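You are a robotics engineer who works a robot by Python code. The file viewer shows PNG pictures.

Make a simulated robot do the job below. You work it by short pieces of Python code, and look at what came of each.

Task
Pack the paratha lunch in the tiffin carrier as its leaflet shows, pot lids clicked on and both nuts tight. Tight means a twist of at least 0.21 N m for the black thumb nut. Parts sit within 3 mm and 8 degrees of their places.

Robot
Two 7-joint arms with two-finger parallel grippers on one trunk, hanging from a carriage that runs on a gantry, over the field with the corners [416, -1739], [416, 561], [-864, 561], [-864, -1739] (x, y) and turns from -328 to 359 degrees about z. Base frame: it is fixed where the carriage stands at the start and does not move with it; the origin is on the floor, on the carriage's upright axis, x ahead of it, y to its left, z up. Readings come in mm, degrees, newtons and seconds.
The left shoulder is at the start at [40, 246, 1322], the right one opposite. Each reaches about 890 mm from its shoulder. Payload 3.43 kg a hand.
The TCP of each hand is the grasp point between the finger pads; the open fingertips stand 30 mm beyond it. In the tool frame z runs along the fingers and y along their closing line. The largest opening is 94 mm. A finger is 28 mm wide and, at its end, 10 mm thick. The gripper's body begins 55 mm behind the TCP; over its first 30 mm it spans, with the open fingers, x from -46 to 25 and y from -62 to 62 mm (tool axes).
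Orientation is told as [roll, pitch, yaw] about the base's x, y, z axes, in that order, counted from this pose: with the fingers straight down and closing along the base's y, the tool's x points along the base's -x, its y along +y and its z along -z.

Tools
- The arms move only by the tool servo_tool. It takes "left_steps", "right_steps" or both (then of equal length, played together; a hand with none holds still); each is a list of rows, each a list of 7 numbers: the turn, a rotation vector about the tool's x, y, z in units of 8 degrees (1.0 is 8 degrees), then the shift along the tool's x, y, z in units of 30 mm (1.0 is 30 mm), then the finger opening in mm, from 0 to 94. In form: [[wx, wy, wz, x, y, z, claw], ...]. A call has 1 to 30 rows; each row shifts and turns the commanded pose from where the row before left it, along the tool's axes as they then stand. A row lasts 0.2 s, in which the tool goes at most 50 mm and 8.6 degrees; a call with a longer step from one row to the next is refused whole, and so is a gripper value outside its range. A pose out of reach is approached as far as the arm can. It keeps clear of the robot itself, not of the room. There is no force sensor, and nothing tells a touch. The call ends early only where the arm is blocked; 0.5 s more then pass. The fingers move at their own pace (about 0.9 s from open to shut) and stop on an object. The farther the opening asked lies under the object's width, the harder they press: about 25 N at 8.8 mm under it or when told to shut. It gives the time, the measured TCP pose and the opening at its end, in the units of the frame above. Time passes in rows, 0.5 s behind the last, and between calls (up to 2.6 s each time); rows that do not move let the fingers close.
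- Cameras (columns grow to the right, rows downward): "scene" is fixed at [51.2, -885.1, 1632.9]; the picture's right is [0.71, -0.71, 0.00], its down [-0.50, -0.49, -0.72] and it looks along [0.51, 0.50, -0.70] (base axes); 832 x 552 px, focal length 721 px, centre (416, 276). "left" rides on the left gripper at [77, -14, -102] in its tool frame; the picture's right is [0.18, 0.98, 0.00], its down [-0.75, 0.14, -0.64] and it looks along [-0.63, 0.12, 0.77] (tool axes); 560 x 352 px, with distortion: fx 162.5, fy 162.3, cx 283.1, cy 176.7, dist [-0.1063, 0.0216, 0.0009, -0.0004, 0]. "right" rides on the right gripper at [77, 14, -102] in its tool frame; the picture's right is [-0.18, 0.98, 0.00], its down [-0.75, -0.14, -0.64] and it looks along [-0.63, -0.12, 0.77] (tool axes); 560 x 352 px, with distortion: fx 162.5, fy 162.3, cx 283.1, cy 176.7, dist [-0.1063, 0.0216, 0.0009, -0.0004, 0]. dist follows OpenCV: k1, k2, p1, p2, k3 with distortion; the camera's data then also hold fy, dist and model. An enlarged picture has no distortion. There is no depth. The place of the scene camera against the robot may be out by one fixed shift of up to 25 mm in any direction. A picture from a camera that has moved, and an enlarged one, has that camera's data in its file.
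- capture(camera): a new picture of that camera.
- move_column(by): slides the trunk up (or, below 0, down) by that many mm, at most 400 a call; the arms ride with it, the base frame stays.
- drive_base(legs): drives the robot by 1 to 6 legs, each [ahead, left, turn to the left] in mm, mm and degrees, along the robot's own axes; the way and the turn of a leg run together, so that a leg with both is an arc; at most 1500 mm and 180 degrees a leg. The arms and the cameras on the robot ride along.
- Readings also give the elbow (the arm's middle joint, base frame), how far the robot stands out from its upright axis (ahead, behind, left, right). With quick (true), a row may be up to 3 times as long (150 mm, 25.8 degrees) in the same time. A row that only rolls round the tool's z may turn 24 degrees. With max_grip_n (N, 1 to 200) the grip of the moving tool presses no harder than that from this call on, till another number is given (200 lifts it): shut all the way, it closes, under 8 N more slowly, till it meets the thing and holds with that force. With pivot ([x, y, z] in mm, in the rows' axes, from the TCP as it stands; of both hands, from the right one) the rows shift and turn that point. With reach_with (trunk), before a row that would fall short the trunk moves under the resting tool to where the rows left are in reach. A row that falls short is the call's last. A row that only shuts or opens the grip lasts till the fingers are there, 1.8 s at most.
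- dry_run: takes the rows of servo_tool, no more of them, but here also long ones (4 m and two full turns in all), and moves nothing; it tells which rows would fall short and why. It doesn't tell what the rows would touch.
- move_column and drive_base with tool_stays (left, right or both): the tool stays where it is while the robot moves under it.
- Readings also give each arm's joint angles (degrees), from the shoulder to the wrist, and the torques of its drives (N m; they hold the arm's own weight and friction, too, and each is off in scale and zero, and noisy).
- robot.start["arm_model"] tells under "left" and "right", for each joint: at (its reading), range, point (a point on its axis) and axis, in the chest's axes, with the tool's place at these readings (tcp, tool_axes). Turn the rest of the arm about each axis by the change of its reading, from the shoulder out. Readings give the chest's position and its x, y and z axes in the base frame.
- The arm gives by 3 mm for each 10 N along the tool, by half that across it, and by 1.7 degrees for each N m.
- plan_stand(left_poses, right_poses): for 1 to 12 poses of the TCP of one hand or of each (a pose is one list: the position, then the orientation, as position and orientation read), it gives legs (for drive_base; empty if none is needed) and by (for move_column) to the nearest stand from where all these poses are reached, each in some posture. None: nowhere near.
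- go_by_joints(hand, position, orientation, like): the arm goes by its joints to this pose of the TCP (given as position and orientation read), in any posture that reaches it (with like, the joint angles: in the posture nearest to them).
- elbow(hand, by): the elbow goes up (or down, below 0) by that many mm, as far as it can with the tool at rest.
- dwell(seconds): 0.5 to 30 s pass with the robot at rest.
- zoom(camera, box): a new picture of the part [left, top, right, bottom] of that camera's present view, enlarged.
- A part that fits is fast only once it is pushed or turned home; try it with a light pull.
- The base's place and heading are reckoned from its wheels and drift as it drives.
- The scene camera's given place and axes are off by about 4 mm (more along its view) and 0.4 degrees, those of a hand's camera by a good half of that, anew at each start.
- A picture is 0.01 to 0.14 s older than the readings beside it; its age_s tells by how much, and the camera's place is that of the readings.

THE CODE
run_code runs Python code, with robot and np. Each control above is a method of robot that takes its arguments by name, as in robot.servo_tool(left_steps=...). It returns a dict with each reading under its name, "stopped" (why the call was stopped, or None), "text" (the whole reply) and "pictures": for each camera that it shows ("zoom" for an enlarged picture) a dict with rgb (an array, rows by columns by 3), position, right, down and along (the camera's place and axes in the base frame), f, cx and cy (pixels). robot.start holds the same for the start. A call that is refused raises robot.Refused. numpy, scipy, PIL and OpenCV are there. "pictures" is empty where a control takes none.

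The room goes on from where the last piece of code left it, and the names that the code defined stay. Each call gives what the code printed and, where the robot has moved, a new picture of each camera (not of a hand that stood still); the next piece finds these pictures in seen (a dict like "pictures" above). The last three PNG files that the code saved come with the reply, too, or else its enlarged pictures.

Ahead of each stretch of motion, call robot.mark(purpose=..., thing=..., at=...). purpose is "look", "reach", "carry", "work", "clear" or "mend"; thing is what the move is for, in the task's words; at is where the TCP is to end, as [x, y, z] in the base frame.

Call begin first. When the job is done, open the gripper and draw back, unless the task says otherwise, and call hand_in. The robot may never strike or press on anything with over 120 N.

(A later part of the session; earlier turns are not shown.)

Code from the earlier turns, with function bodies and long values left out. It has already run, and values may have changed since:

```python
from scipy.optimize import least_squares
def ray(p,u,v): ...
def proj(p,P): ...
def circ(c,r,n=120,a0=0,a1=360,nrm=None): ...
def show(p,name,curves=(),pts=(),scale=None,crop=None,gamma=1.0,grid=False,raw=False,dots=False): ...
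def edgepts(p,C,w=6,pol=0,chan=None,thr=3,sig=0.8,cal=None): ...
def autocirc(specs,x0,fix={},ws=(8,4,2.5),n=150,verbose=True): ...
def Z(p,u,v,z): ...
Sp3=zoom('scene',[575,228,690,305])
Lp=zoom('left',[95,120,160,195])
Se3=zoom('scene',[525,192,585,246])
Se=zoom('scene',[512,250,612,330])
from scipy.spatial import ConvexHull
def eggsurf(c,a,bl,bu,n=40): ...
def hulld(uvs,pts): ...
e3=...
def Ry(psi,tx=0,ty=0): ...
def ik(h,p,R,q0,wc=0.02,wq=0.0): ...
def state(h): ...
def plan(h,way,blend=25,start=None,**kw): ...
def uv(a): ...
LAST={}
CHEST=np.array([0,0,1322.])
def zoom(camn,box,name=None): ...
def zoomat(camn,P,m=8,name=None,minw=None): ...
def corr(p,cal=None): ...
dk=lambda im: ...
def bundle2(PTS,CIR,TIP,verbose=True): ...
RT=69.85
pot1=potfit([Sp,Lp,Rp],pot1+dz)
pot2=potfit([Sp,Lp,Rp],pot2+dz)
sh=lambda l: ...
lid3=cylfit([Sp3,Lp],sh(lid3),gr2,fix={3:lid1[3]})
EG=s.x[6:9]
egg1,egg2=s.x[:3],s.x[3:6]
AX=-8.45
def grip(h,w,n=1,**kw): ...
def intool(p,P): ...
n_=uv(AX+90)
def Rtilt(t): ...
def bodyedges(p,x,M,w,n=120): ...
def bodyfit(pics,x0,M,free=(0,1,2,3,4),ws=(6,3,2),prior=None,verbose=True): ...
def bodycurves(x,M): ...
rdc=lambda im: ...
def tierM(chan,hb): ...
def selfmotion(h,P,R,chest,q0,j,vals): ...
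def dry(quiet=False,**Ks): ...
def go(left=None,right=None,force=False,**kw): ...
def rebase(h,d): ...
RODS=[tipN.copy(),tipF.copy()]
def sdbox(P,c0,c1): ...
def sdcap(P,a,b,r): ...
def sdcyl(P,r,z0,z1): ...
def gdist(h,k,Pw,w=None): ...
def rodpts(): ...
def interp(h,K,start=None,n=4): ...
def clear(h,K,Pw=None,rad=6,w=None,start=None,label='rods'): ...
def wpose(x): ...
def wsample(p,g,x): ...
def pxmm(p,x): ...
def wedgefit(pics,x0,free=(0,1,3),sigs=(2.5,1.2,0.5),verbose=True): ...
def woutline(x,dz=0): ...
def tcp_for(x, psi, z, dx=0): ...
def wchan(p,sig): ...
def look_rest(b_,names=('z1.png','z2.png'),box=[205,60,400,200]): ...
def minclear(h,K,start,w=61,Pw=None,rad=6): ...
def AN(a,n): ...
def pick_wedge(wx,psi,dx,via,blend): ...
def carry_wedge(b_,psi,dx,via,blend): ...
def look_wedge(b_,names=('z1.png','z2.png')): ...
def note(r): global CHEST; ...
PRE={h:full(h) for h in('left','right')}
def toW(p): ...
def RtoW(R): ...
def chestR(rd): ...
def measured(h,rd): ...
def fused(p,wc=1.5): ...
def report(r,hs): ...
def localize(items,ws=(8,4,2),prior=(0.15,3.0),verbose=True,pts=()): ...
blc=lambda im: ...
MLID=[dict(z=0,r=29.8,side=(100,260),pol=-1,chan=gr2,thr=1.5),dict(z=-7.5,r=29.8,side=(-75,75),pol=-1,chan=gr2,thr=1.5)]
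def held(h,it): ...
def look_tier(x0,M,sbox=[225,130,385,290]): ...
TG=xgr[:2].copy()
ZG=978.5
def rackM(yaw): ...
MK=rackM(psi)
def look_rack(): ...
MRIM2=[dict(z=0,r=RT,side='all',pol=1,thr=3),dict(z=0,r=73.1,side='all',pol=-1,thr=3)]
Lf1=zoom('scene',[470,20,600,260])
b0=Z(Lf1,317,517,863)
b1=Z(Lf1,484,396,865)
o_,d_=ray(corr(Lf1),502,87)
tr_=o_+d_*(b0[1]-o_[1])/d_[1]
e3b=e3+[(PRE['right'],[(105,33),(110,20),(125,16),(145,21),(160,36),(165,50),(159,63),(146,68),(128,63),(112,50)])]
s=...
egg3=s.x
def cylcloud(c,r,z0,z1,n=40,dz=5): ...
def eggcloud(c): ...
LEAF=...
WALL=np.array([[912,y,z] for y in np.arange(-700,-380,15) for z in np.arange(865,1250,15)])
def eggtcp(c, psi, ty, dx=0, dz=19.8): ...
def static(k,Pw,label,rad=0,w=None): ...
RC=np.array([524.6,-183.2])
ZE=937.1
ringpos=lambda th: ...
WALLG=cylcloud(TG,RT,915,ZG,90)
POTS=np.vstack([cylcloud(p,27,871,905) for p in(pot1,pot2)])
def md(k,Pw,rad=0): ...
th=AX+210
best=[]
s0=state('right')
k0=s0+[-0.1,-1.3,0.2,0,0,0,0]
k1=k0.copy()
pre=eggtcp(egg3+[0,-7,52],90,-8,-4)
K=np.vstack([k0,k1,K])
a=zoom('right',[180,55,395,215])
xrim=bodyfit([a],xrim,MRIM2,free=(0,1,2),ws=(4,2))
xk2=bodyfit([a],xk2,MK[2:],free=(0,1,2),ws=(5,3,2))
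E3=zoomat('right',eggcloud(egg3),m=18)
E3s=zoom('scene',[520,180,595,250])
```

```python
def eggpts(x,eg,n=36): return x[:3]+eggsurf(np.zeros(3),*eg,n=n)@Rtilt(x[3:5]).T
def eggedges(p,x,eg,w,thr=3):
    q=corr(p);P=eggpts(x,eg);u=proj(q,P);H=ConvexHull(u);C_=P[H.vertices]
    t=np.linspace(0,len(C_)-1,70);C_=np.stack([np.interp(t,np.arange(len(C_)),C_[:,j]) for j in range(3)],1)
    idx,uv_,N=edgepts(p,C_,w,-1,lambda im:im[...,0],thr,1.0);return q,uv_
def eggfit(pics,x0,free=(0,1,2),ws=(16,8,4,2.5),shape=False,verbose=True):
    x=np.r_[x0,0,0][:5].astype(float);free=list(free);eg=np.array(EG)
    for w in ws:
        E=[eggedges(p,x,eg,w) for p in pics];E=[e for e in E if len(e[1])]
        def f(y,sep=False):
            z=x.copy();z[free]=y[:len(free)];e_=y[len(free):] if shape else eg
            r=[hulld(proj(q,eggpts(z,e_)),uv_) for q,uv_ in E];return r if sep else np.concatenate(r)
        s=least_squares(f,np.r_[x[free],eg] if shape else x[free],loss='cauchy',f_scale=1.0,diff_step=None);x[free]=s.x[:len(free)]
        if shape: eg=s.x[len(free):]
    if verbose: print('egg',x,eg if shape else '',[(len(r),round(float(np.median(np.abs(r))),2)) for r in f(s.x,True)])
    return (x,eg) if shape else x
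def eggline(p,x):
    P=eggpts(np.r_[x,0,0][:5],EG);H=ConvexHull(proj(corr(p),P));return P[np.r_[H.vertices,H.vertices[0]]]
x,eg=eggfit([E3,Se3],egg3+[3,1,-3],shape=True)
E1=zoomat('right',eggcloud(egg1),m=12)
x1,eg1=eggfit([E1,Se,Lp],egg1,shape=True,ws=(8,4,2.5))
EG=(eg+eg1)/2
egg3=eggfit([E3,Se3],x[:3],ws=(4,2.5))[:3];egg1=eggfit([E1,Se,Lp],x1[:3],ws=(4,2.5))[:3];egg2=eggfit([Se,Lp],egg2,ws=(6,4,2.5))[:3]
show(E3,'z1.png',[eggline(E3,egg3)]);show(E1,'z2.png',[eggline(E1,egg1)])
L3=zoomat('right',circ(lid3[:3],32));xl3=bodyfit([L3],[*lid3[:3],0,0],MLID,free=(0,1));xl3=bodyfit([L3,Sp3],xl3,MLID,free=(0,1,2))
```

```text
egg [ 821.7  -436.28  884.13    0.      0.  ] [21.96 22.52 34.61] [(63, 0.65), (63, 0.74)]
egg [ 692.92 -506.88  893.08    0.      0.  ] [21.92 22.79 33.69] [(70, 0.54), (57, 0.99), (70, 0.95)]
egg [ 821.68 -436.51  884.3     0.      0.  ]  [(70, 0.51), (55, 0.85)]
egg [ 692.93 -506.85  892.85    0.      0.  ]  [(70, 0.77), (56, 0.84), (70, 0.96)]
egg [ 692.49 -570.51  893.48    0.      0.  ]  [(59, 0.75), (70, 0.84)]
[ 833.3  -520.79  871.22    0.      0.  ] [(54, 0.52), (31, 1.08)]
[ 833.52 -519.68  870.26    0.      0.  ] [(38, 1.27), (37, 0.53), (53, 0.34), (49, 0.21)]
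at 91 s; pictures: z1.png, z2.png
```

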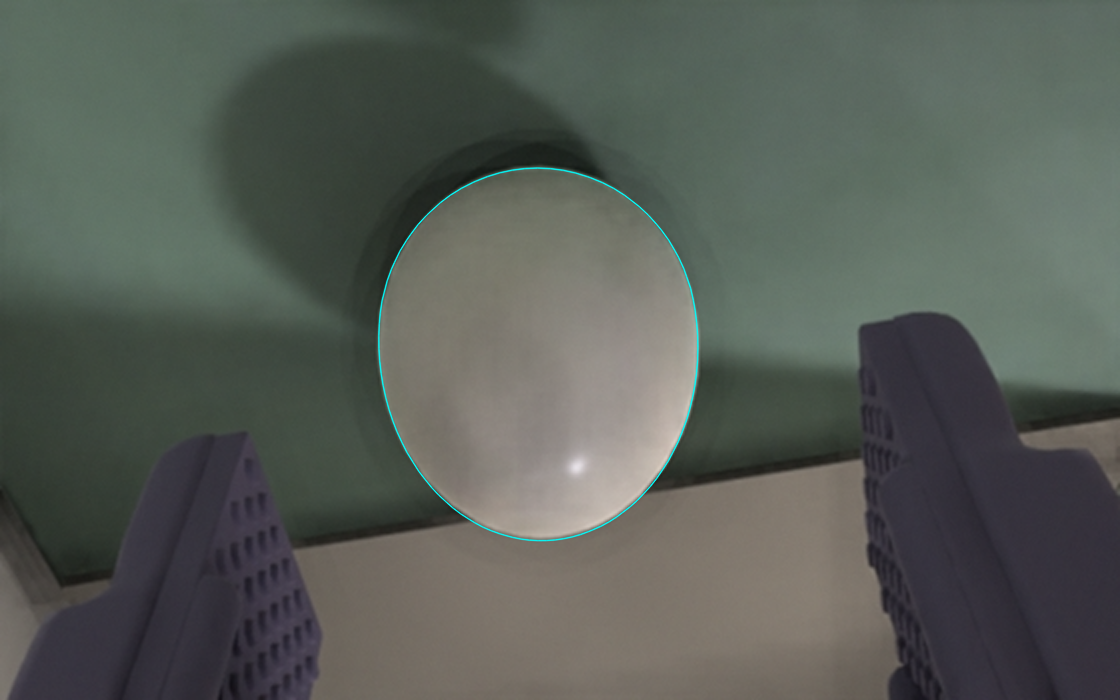

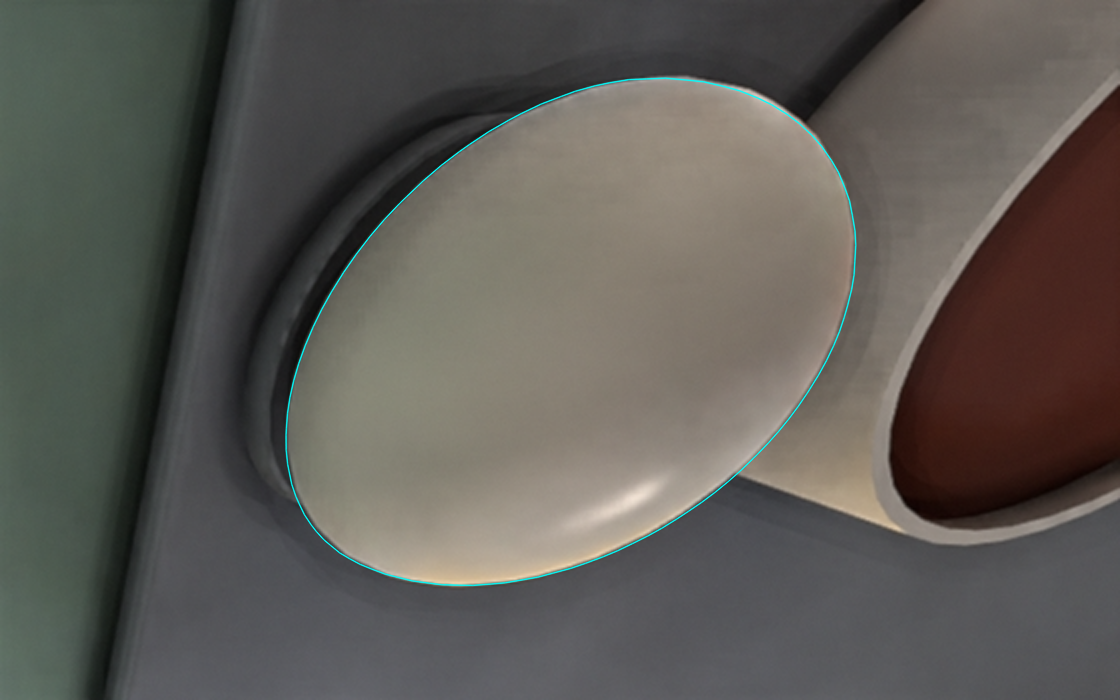

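```python
ZE=934.7;DZ=21.0
ringpos=lambda th:np.r_[RC+40.7*uv(th),ZE]
def grip_egg(c,psi,ty,dx,wopen,via=(),blend=(),obst=None):
    t=eggtcp(c,psi,ty,dx,DZ);up=np.r_[t[:3]-Ry(psi,0,ty)[:,2]*42,t[3:]]
    way=list(via)+[(*up,wopen),(*t,wopen)] if len(via) else [(*t,wopen)]
    K=plan('right',way,blend=list(blend)+[18] if len(via) else 10,v=44,acc=10,v1=3);k=K[-1].copy();k[6]=0
    clear('right',K);clear('right',K,np.vstack([LEAF,WALL]),0,label='leaflet');clear('right',K,eggcloud(c),0,label='this egg')
    if obst is not None: assert clear('right',K,obst,0,label='others')>3
    robot.mark(purpose='reach',thing='egg',at=[float(a_) for a_ in t[:3]])
    r=go(right=np.vstack([K,k]),max_grip_n=8)
    a=zoom('right',[235,105,340,195]);x=eggfit([a],c,free=(0,1),ws=(10,5,2.5));it=intool(a,x[:3]);print('in tool',it);show(a,'z3.png',[eggline(a,x)]);return it
def carry_egg(it,th,psi,ty,via,blend,zh=1008):
    c=ringpos(th);t=np.r_[c-Ry(psi,0,ty)@it,psi,0,ty];hov=t.copy();hov[2]+=zh-ZE
    K=plan('right',list(via)+[(*(hov+[0,0,6,0,0,0]),0),(*hov,0)],blend=list(blend)+[4],v=40,acc=9,v1=3)
    assert clear('right',K,w=44)>5;clear('right',K,np.vstack([LEAF,WALL]),0,label='leaflet',w=44)
    E_=np.array([k[:3]+Ry(*k[3:6])@it for k in interp('right',K)]);rr=np.hypot(*(E_[:,:2]-TG).T)
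    print('egg to rods',min(np.hypot(*(E_[:,:2]-r_[:2]).T).min() for r_ in RODS)-28,'lowest over rim',E_[rr<98,2].min()-22-ZG)
    robot.mark(purpose='carry',thing='egg',at=[float(a_) for a_ in t[:3]])
    r=go(right=K);return t
def look_egg(it,th):
    a=zoom('right',[235,105,340,195]);b=zoom('right',[170,30,410,200]);L=zoomat('left',np.vstack([circ([*TG,985],78),held('right',it)+[0,0,40]]));S=zoom('scene',[245,120,375,240])
    x=eggfit([a],held('right',it),free=(0,1,2),ws=(8,4,2.5));xl=eggfit([a,L],x,free=(0,1,2,3,4),ws=(5,2.5))
    xr_=bodyfit([b],[*TG,ZG-0.8,0,0],MRIM2,free=(0,1,2),ws=(6,3,2))
    ring_=ringpos(th);print('in tool',intool(a,x[:3]),'egg-ring',x[:2]-ring_[:2],xl[:2]-ring_[:2],'rim seen-model',xr_[:2]-TG)
    cv_=bodycurves([*RC,912.6,0,0],MK) if False else bodycurves(np.array([*RC,912.6,0,0]),MK)
    show(b,'z1.png',[eggline(b,x),circ([*TG,ZG],RT)]+cv_,gamma=0.7);show(L,'z2.png',[eggline(L,x),circ([*TG,ZG],RT)]);return x,xl,xr_
it=grip_egg(egg3,90,-8,-4,58)
s0=state('right')
t=carry_egg(it,AX+90,AX+90,-8,[(s0[0],s0[1]-8,s0[2]+60,90,0,-8,0),(720,-450,1015,88,0,-8,0),(*(TG-135*n_),1037,AX+90,0,-8,0)],[30,50,50])
x,xl,xr_=look_egg(it,AX+90)
```

```text
clearance to rods [('body', (279.1, 3)), ('servo', (280.1, 3)), ('finger', (283.5, 3))]
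clearance to leaflet [('servo', (20.6, 3)), ('ring', (28.1, 3)), ('j6', (34.2, 3))]
clearance to this egg [('tip', (6.9, 2)), ('finger', (9.0, 3)), ('slide', (42.2, 3))]
right cmd [ 821.68 -443.39  904.54   90.      0.     -8.      0.  ] | read-cmd [-1.41  0.94 -0.34] [-0.1  -0.3   0.13] w 41.7 
    fk-cmd [-0.85  0.63 -2.4 ] q [90.2, 25.0, -125.0, 63.6, -52.3, 20.6, 44.2] tq [21.83, 0.02, 5.47, -2.84, 0.11, 0.13, 0.0] chest [220.7, -203.8, 1319.7]
egg [ 820.69 -437.56  884.3     0.      0.  ]  [(53, 0.36)]
in tool [-2.48  0.33 20.14]
clearance to rods [('body', (28.6, 17)), ('finger', (37.4, 15)), ('slide', (39.0, 17))]
clearance to leaflet [('servo', (20.6, 0)), ('ring', (28.3, 0)), ('j6', (35.1, 0))]
egg to rods 53.79583538369238 lowest over rim 7.500000000000114
right cmd [ 530.14 -148.2  1027.6    81.55    0.     -8.      0.  ] | read-cmd [-0.72 -1.71 -1.1 ] [0.11 0.08 0.33] w 41.7 
    fk-cmd [ 1.02 -1.93 -0.84] q [100.3, 4.7, -105.2, 117.9, -65.6, -1.6, 120.3] tq [15.25, 1.78, 7.63, -1.3, 0.24, -0.11, -0.05] chest [220.9, -204.5, 1323.6]
egg [ 530.39 -144.04 1007.5     0.      0.  ]  [(36, 0.12)]
egg [ 530.74 -143.74 1006.82   -2.16   -0.31]  [(36, 0.23), (39, 0.75)]
[ 524.64 -183.72  977.27    0.      0.  ] [(70, 0.22), (51, 0.39)]
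in tool [-2.21  0.23 19.96] egg-ring [-0.19 -1.1 ] [ 0.16 -0.8 ] rim seen-model [-0.04 -0.78]
at 98 s; pictures: scene, right, z3.png, z1.png, z2.png
```

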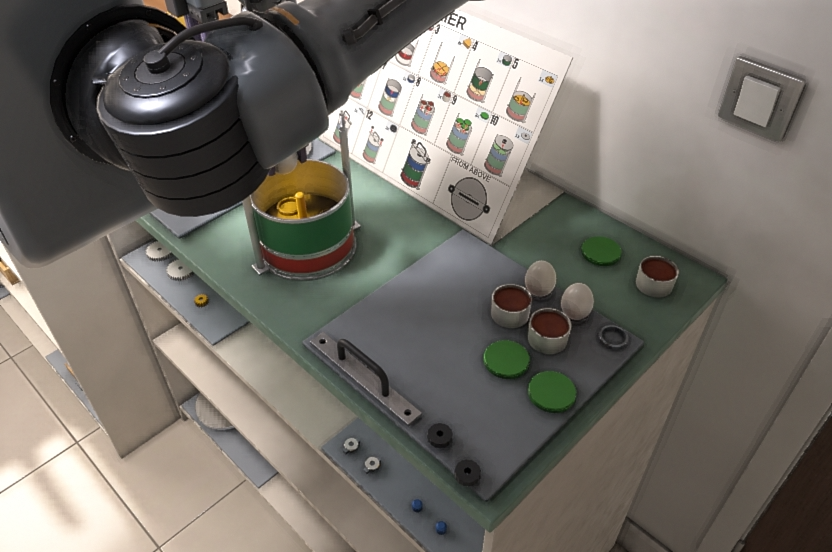

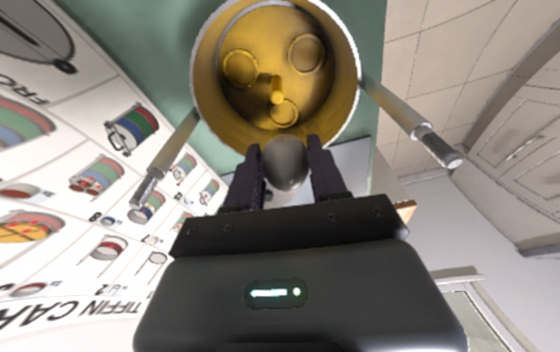

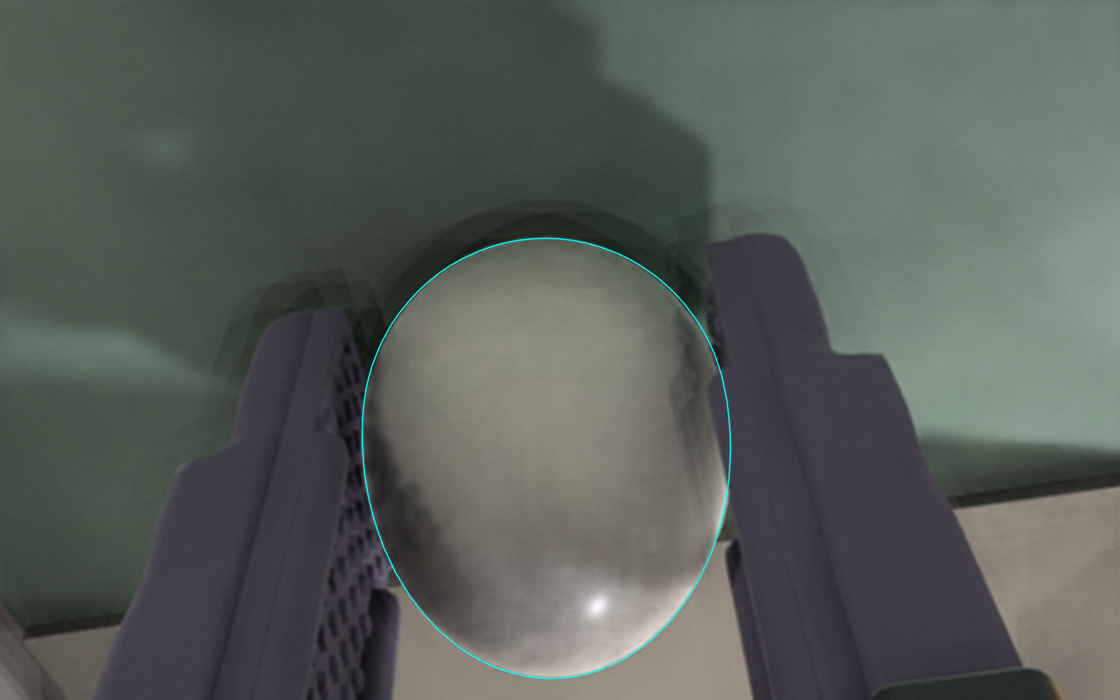

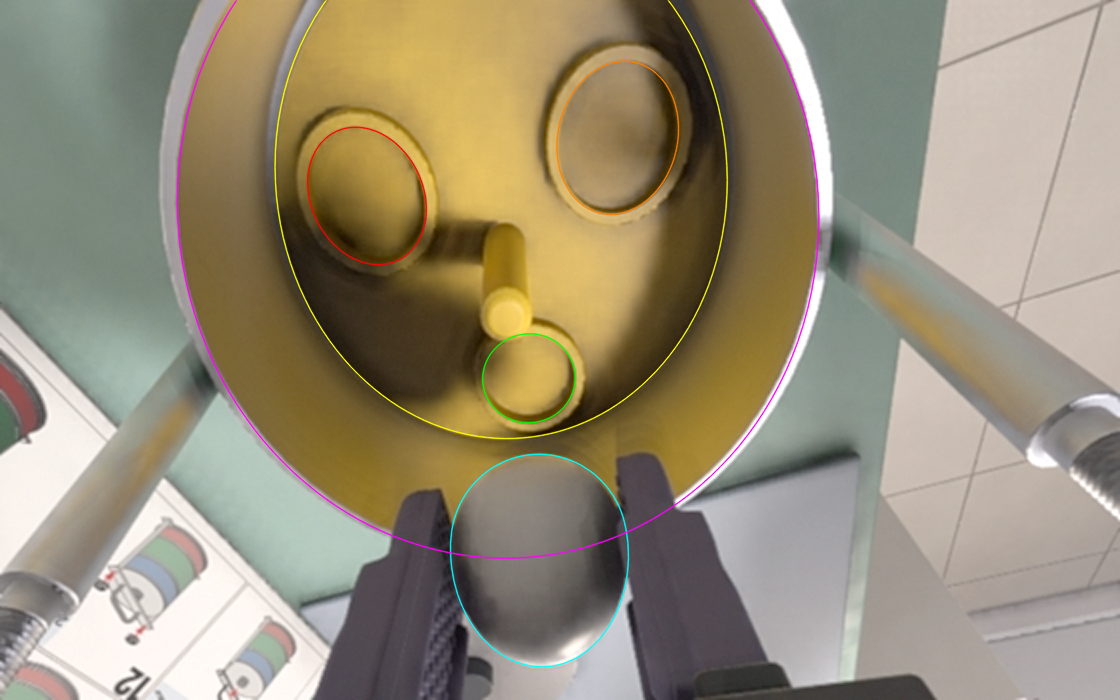

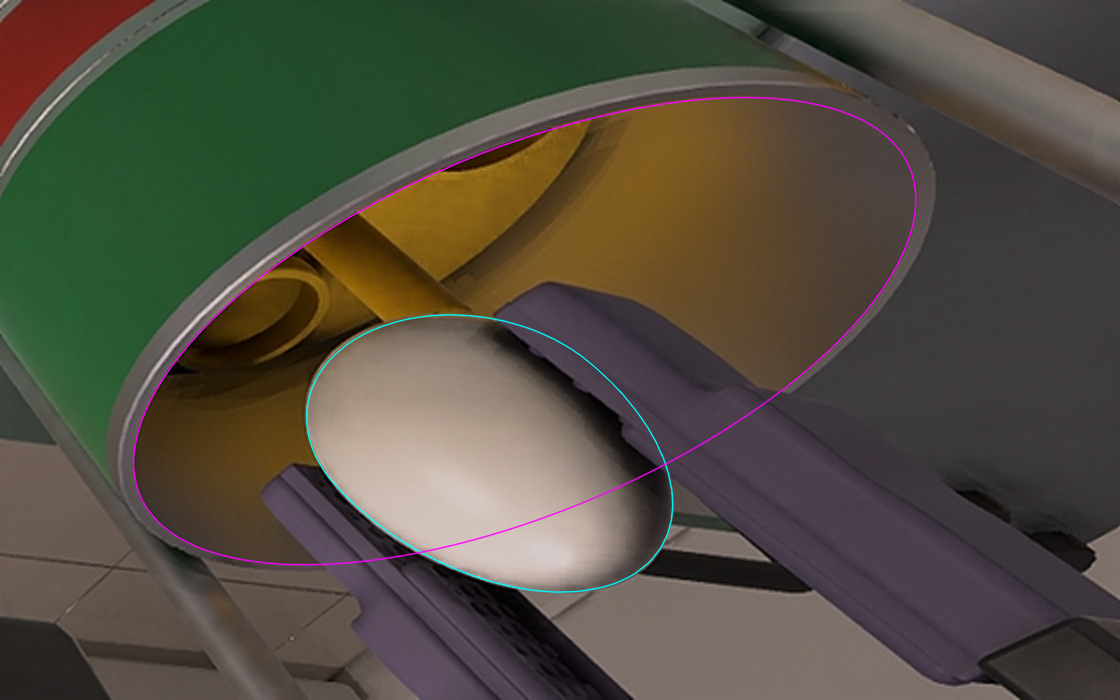

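```python
def set_egg(t,it,th,d=(0,0),wopen=50):
    s0=state('right');t=t.copy();t[:2]+=d
    K=plan('right',[(t[0],t[1],s0[2]-10,*t[3:],0),(*t,0)],blend=4,v=18,acc=5,v0=5,v1=1.5)
    k=K[-1].copy();k[6]=wopen
    assert clear('right',np.vstack([K,k]),WALLG,0,w=44,label='wall')>2.5;assert clear('right',np.vstack([K,k]),w=44)>4
    r=go(right=np.vstack([K,k]))
    a=zoom('right',[235,105,340,195]);b=zoom('right',[170,10,410,200])
    x=eggfit([a],ringpos(th),free=(0,1,2),ws=(8,4,2.5));x2=eggfit([a],x,free=(0,1,3,4),ws=(4,2.5));print('egg-ring',x[:3]-ringpos(th))
    show(b,'z1.png',[eggline(b,x),circ([*TG,ZG],RT)]+bodycurves(np.array([*RC,912.6,0,0]),MK),gamma=0.7);return x
xe3=set_egg(t,it,AX+90,d=(0,0.2))
```

```text
clearance to wall [('finger', (5.6, 7)), ('tip', (5.9, 7)), ('slide', (33.8, 7))]
clearance to rods [('body', (26.4, 7)), ('slide', (34.6, 7)), ('ring', (34.8, 7))]
right cmd [ 530.14 -148.    954.3    81.55    0.     -8.     50.  ] | read-cmd [ 1.08 -0.31 -0.9 ] [ 0.11  0.08 -0.17] w 49.7 
    fk-cmd [ 0.86 -0.66 -0.72] q [92.9, 2.4, -112.7, 112.5, -60.6, -9.2, 115.9] tq [15.44, 0.04, 7.19, 0.34, 0.23, 0.02, -0.04] chest [220.9, -204.4, 1323.3]
egg [ 530.34 -143.36  935.13    0.      0.  ]  [(40, 0.2)]
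egg [ 530.33 -143.35  935.13    0.02    0.08]  [(38, 0.2)]
egg-ring [-0.25 -0.42  0.43]
at 100 s; pictures: scene, right, z1.png
```

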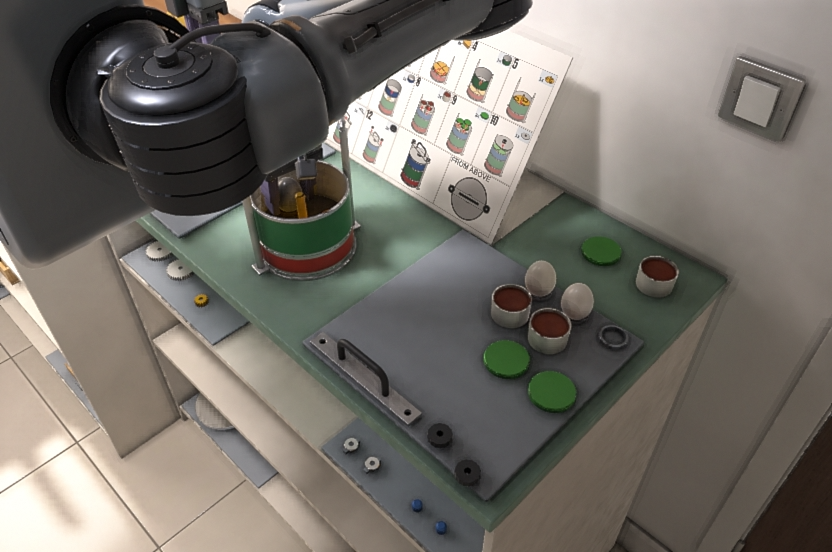

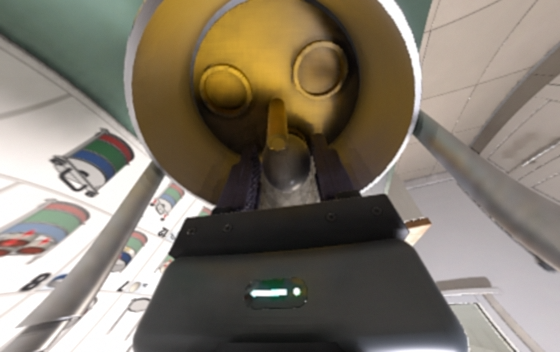

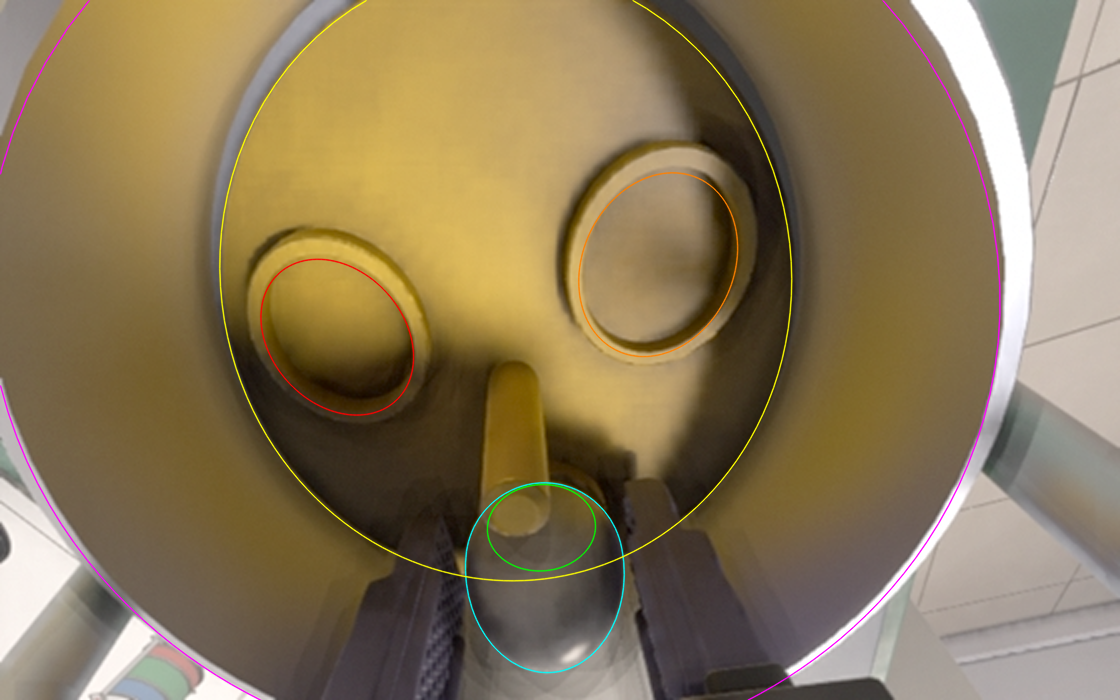

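```python
s0=state('right')
it=grip_egg(egg1,150,6,4,53,via=[(s0[0],s0[1],1030,*s0[3:6],50),(*(TG-140*n_),1035,95,0,-4,52),(670,-480,1000,145,0,5,53)],blend=[22,50,30],obst=np.vstack([POTS,eggcloud(egg2)]))
s0=state('right');th=AX-30
t=carry_egg(it,th,AX+150,6,[(s0[0],s0[1],s0[2]+75,*s0[3:6],0),(*(ringpos(th)[:2]-100*n_-10*uv(AX)),1037,AX+150,0,6,0)],[35,50])
x,xl,xr_=look_egg(it,th)
```

```text
clearance to rods [('body', (26.3, 2)), ('finger', (33.8, 3)), ('slide', (34.5, 2))]
clearance to leaflet [('tip', (87.9, 16)), ('finger', (89.1, 16)), ('body', (100.1, 16))]
clearance to this egg [('tip', (4.8, 15)), ('finger', (6.7, 16)), ('slide', (42.0, 16))]
clearance to others [('tip', (6.3, 16)), ('finger', (8.1, 16)), ('slide', (48.0, 16))]
right cmd [ 687.58 -503.76  913.32  150.      0.      6.      0.  ] | read-cmd [ 0.85 -0.83 -0.62] [ 0.17 -0.1  -0.21] w 42.7 
    fk-cmd [ 2.85 -1.22 -1.03] q [94.8, 46.7, -124.5, 102.3, -58.0, -9.0, -6.3] tq [16.74, -0.53, 6.21, -0.57, -0.04, -0.1, -0.01] chest [221.6, -204.1, 1324.0]
egg [ 692.86 -507.4   892.85    0.      0.  ]  [(57, 0.51)]
in tool [ 3.07  0.33 20.37]
clearance to rods [('tip', (13.9, 13)), ('finger', (14.0, 12)), ('body', (18.9, 13))]
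clearance to leaflet [('tip', (92.9, 0)), ('finger', (94.3, 0)), ('body', (101.0, 0))]
egg to rods 22.42794768674041 lowest over rim 7.5
right cmd [ 552.62 -205.03 1027.94  141.55    0.      6.      0.  ] | read-cmd [-0.73 -0.99 -0.64] [ 0.08 -0.06 -0.17] w 42.7 
    fk-cmd [0.93 0.04 0.81] q [107.2, 3.3, -110.8, 118.7, -70.0, 2.8, 61.6] tq [15.61, 3.2, 7.08, -1.8, -0.32, 0.03, 0.03] chest [220.5, -203.4, 1323.0]
egg [ 556.53 -208.31 1007.7     0.      0.  ]  [(27, 0.5)]
egg [ 556.63 -208.61 1008.51    0.83    1.18]  [(28, 0.28), (24, 0.95)]
[ 524.14 -183.42  975.92    0.      0.  ] [(46, 0.3), (65, 0.53)]
in tool [ 3.01  0.12 20.59] egg-ring [0.05 0.2 ] [ 0.16 -0.11] rim seen-model [-0.54 -0.48]
at 108 s; pictures: scene, right, z3.png, z1.png, z2.png
```

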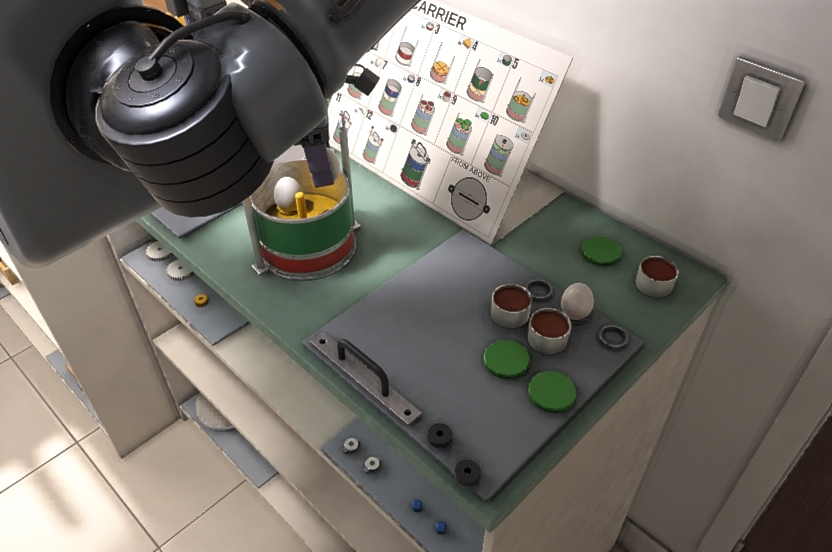

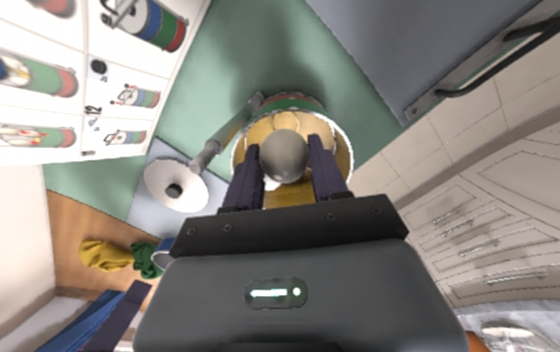

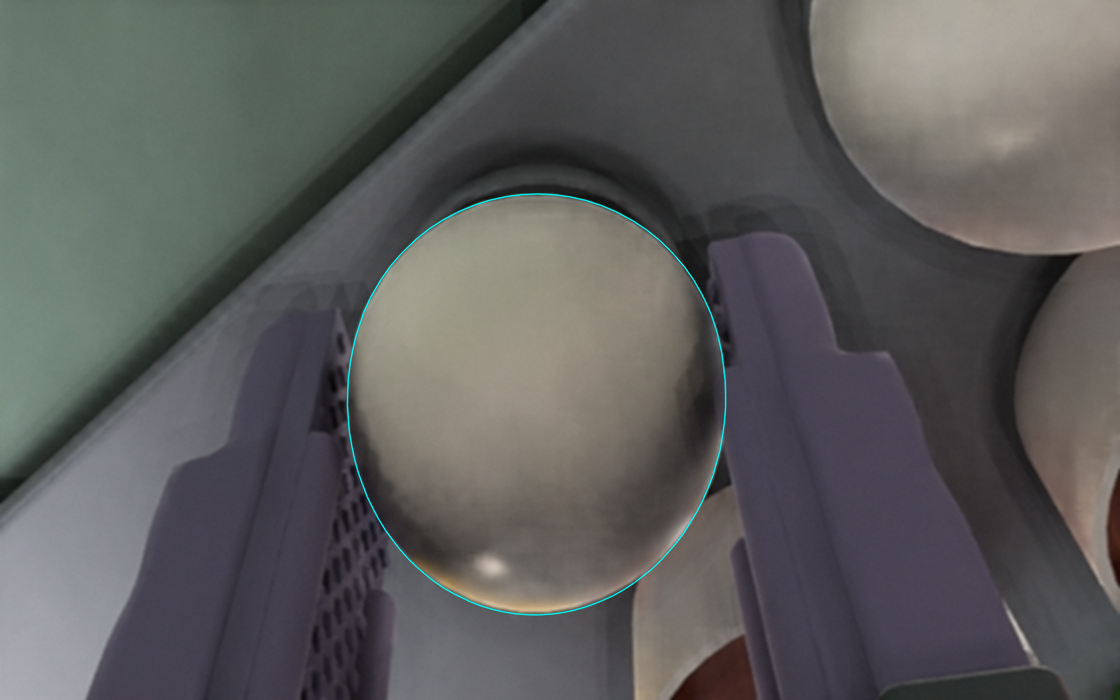

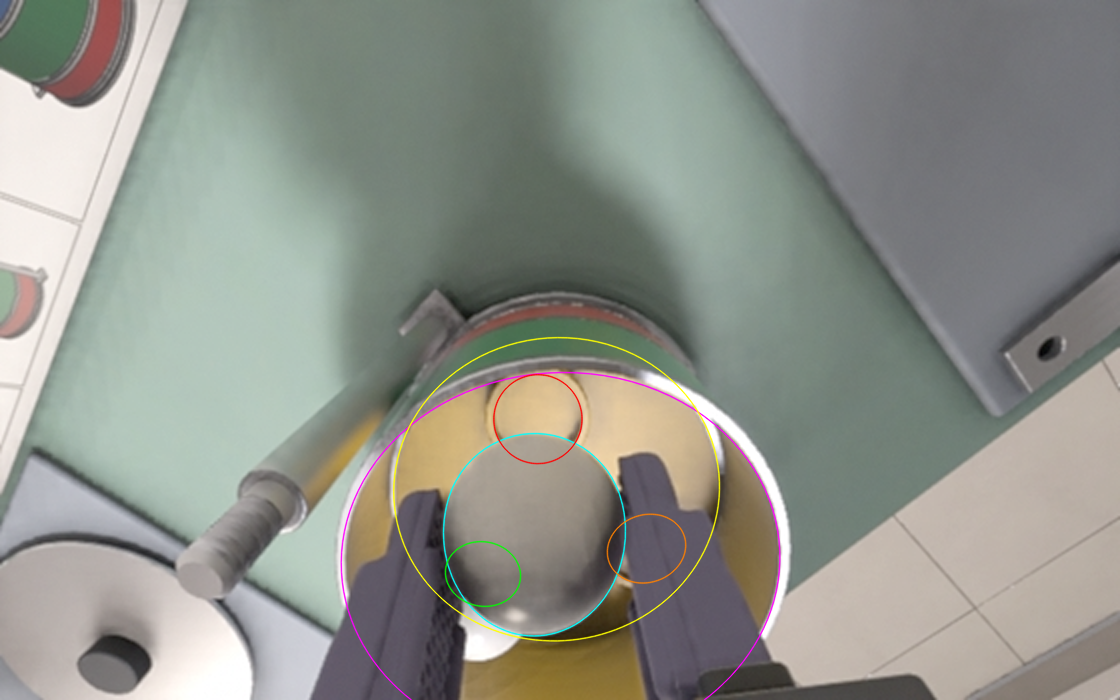

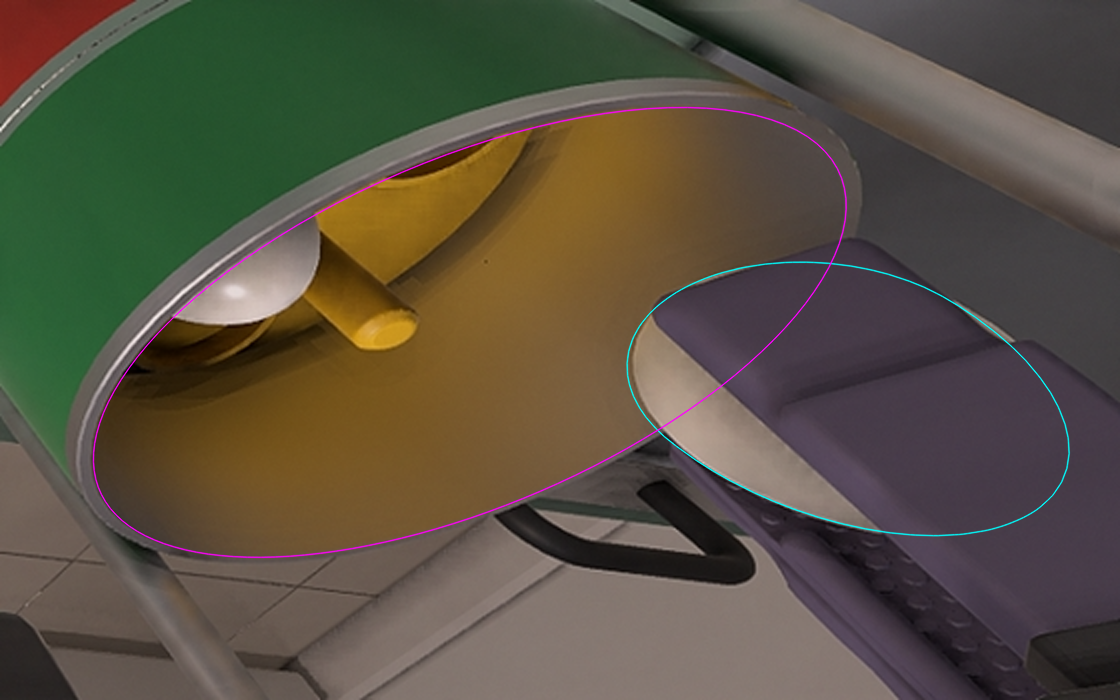

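```python
xe1=set_egg(t,it,th,d=(-0.7,-0.8))
import shutil;shutil.copy('z1.png','egg2set.png')
assert np.linalg.norm(xe1[:3]-ringpos(th))<3
s0=state('right')
it=grip_egg(egg2,185,-9,-7,55,via=[(s0[0],s0[1],1030,*s0[3:6],50),(*(s0[:2]-110*n_-10*uv(AX)),1035,150,0,2,52),(670,-540,1000,182,0,-8,55)],blend=[22,50,30],obst=POTS)
s0=state('right');th=AX+210
t=carry_egg(it,th,210,-9,[(s0[0],s0[1],s0[2]+75,*s0[3:6],0),(*(ringpos(th)[:2]-110*n_+15*uv(AX)),1037,210,0,-9,0)],[35,50])
x,xl,xr_=look_egg(it,th);shutil.copy('egg2set.png','z3.png')
```

```text
clearance to wall [('finger', (5.3, 7)), ('tip', (6.0, 7)), ('slide', (33.3, 7))]
clearance to rods [('body', (10.7, 6)), ('ring', (12.6, 5)), ('tip', (13.3, 7))]
right cmd [ 551.92 -205.83  954.64  141.55    0.      6.     50.  ] | read-cmd [-0.43 -0.59  0.46] [ 0.08 -0.06 -0.07] w 50.1 
    fk-cmd [ 1.09 -0.74  1.07] q [98.9, 0.8, -117.8, 113.7, -66.3, -5.9, 58.8] tq [15.71, 1.75, 6.28, -0.35, -0.28, 0.03, 0.01] chest [220.5, -203.4, 1322.9]
egg [ 555.39 -208.36  933.16    0.      0.  ]  [(21, 0.45)]
egg [ 555.33 -207.71  933.16    3.16   -0.7 ]  [(22, 0.14)]
egg-ring [-1.09  0.15 -1.54]
clearance to rods [('body', (10.0, 2)), ('ring', (12.6, 0)), ('slide', (12.7, 2))]
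clearance to leaflet [('cam', (75.0, 13)), ('cable', (88.5, 13)), ('boom', (96.5, 13))]
clearance to this egg [('tip', (5.8, 15)), ('finger', (7.6, 15)), ('slide', (42.3, 15))]
clearance to others [('tip', (32.3, 15)), ('finger', (34.1, 15)), ('servo', (72.4, 15))]
right cmd [ 702.65 -569.62  913.13  185.      0.     -9.      0.  ] | read-cmd [0.75 0.33 0.87] [ 0.3  -0.07  0.22] w 42.7 
    fk-cmd [ 1.05  0.31 -0.01] q [94.2, 44.8, -124.8, 83.5, -65.9, 11.6, -56.8] tq [17.93, -0.33, 6.41, -1.9, -0.34, 0.2, 0.0] chest [220.1, -203.3, 1320.5]
egg [ 693.89 -570.13  893.48    0.      0.  ]  [(36, 0.53)]
in tool [-6.1   0.11 20.95]
clearance to rods [('tip', (14.3, 16)), ('finger', (14.7, 15)), ('body', (20.8, 16))]
clearance to leaflet [('cam', (78.6, 0)), ('cable', (92.4, 1)), ('boom', (100.4, 0))]
egg to rods 23.740601791967038 lowest over rim 7.499999999999886
right cmd [ 494.75 -193.4  1027.74  210.      0.     -9.      0.  ] | read-cmd [-0.95 -0.39  1.46] [-0.04 -0.14 -0.21] w 42.7 
    fk-cmd [-1.16 -0.3   0.32] q [104.9, 2.1, -107.9, 119.5, -68.5, 13.5, -4.2] tq [14.86, 2.29, 6.88, -2.04, -0.03, 0.24, -0.08] chest [220.1, -203.4, 1320.6]
egg [ 485.16 -199.32 1006.58    0.      0.  ]  [(41, 0.2)]
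egg [ 485.69 -199.11 1007.42   -0.72    1.93]  [(41, 0.22), (27, 0.95)]
[ 525.75 -183.26  976.77    0.      0.  ] [(57, 0.29), (52, 0.41)]
in tool [-7.12  0.19 23.06] egg-ring [-1.58 -1.17] [-1.06 -0.96] rim seen-model [ 1.07 -0.32]
at 119 s; pictures: scene, right, z1.png, z2.png, z3.png
```

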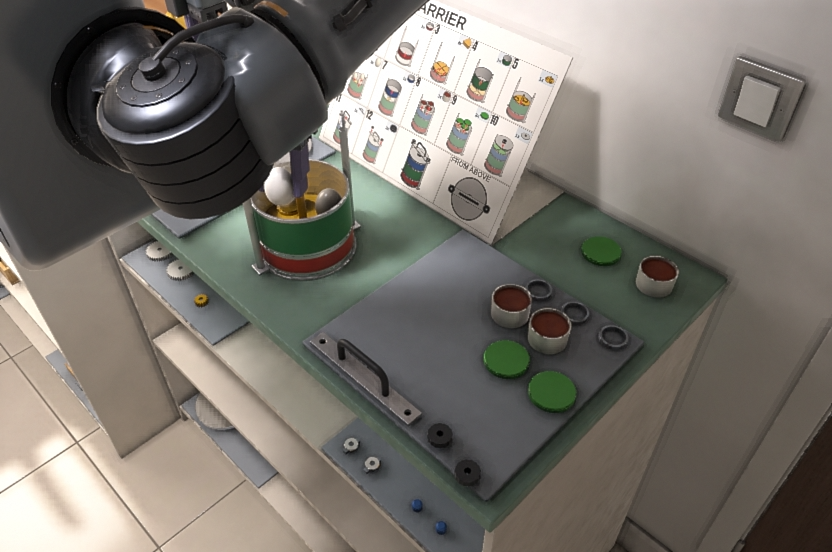

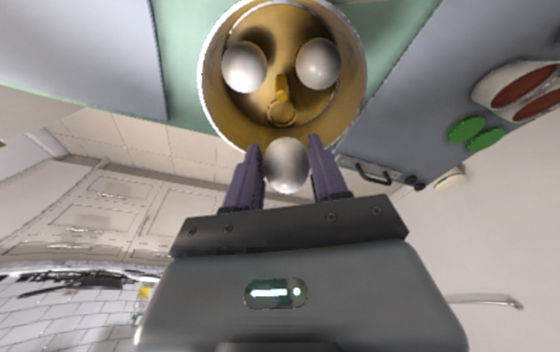

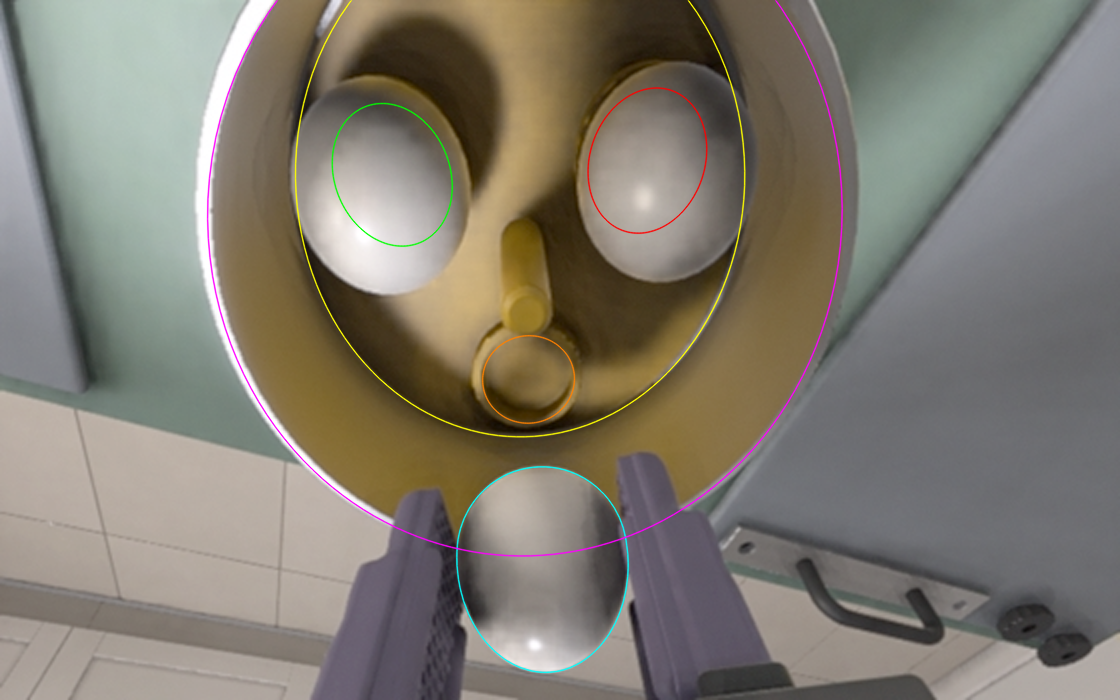

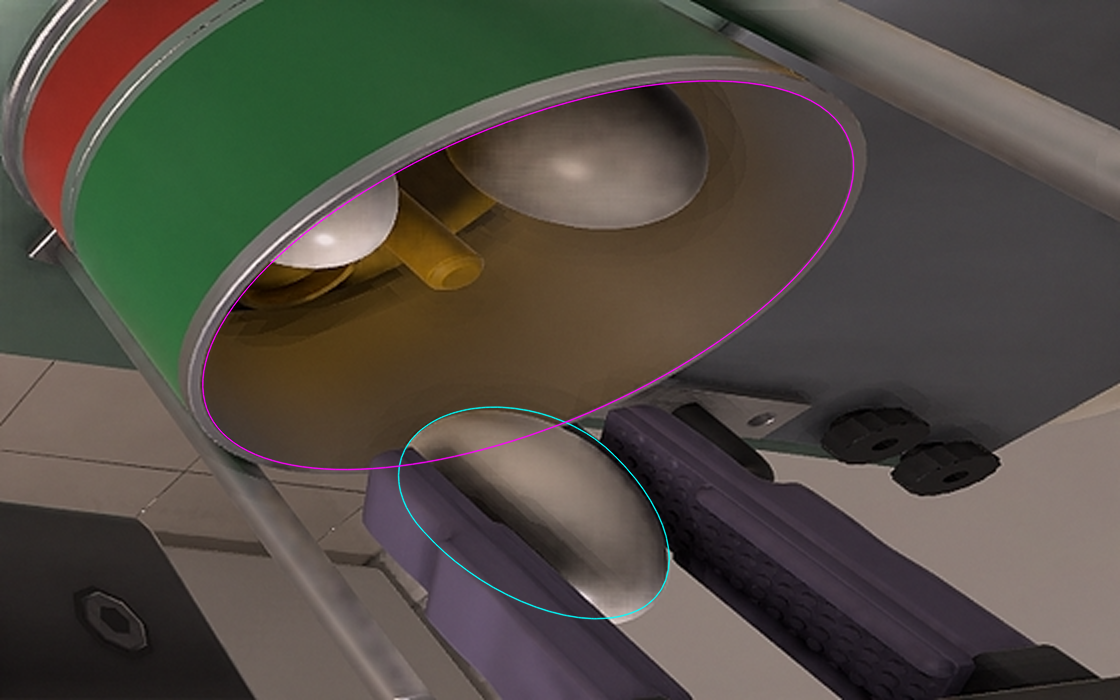

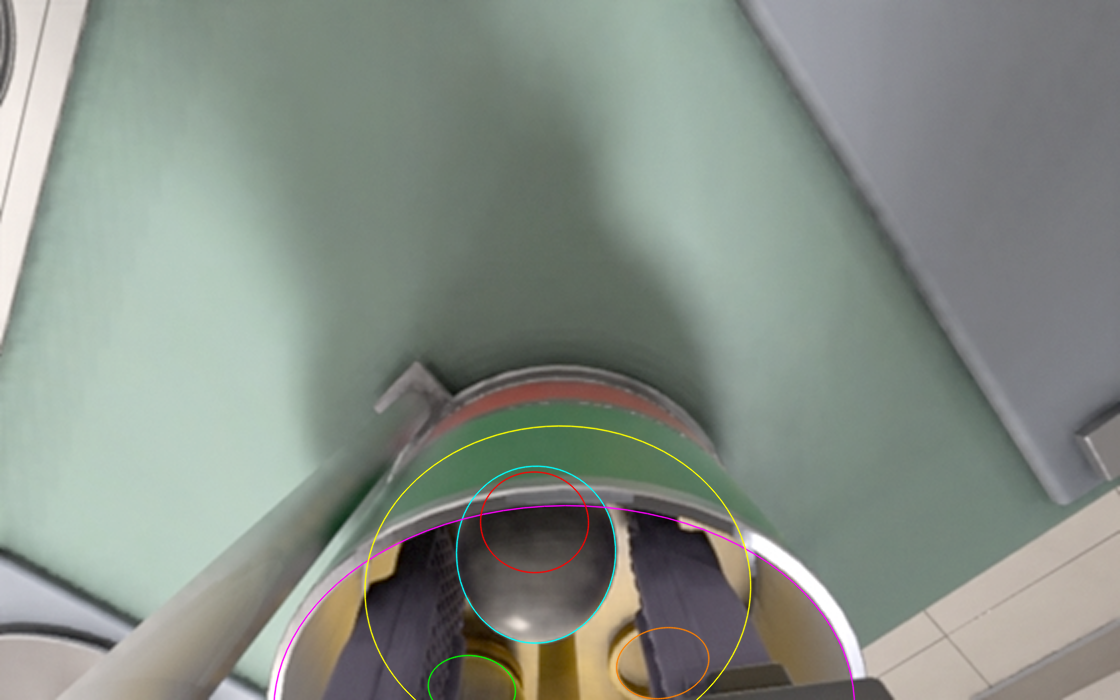

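```python
b=zoom('right',[250,70,320,135])
xr3=autocirc([(b,dict(pol=1,thr=1))],[*ringpos(th)[:2],919.3,16.3],fix={2:919.3,3:16.3},ws=(10,5,3))
x=eggfit([zoom('right',[235,105,340,195])],held('right',it),free=(0,1),ws=(8,4,2.5))
print('ring seen',xr3[:2]-ringpos(th)[:2],'egg',x[:2]-ringpos(th)[:2],xl[:2]-ringpos(th)[:2]);show(b,'z1.png',[circ(xr3[:3],16.3)],gamma=0.7)
```

```text
[ 487.56 -197.64  919.3    16.3 ] [(124, 0.3)]
egg [ 486.34 -199.36 1008.      0.      0.  ]  [(31, 0.48)]
ring seen [0.81 0.51] egg [-0.4  -1.21] [-1.06 -0.96]
at 119 s; pictures: z1.png
```

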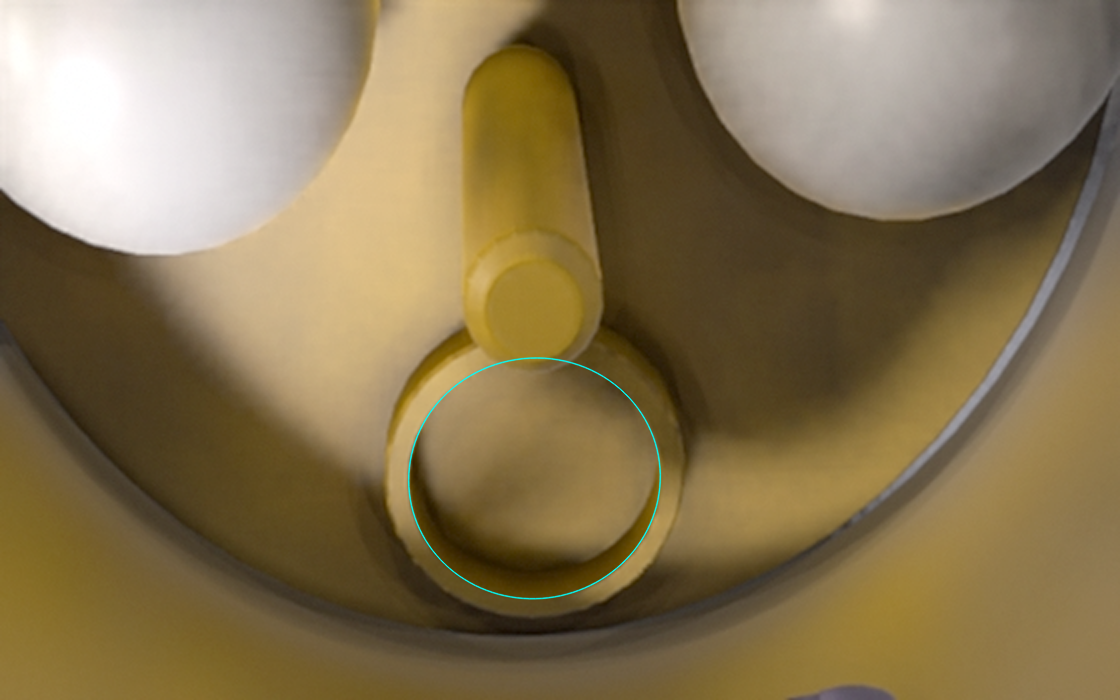

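```python
xe2=set_egg(t,it,th,d=(0.9,1.0))
b=zoom('right',[180,20,390,150]);L=zoomat('left',np.vstack([circ([*TG,985],78),circ([*TG,940],70)]));S=zoom('scene',[245,150,365,240])
xs=[eggfit([b],ringpos(AX+90),free=(0,1,3,4),ws=(8,4,2.5)),eggfit([b],ringpos(AX-30),free=(0,1,3,4),ws=(8,4,2.5))]
for xx,tt in zip(xs,(AX+90,AX-30)): print(xx[:2]-ringpos(tt)[:2])
show(b,'z2.png',[eggline(b,xx) for xx in xs]);show(L,'z3.png',[eggline(L,xx) for xx in xs+[xe2]])
```

```text
clearance to wall [('finger', (5.4, 7)), ('tip', (6.3, 7)), ('body', (31.8, 6))]
clearance to rods [('cam', (11.1, 4)), ('tip', (13.5, 7)), ('body', (13.9, 3))]
right cmd [ 495.65 -192.4   954.44  210.      0.     -9.     50.  ] | read-cmd [-1.15  0.61 -1.14] [-0.04 -0.14 -0.11] w 49.5 
    fk-cmd [-0.63  0.77 -1.57] q [96.8, -1.1, -115.7, 113.4, -65.0, 5.2, -8.1] tq [15.35, 1.5, 6.77, -0.23, -0.11, 0.11, 0.07] chest [220.0, -203.3, 1320.4]
egg [ 485.27 -198.53  935.55    0.      0.  ]  [(28, 0.36)]
egg [ 485.29 -198.5   935.55   -2.56    2.45]  [(29, 0.31)]
egg-ring [-1.47 -0.38  0.85]
egg [ 530.39 -143.12  934.7    -0.26   -1.16]  [(67, 0.48)]
egg [ 556.43 -210.45  934.7     1.01   -0.86]  [(54, 0.28)]
[-0.19 -0.18]
[-0.04 -1.94]
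at 121 s; pictures: scene, right, z1.png, z2.png, z3.png
```

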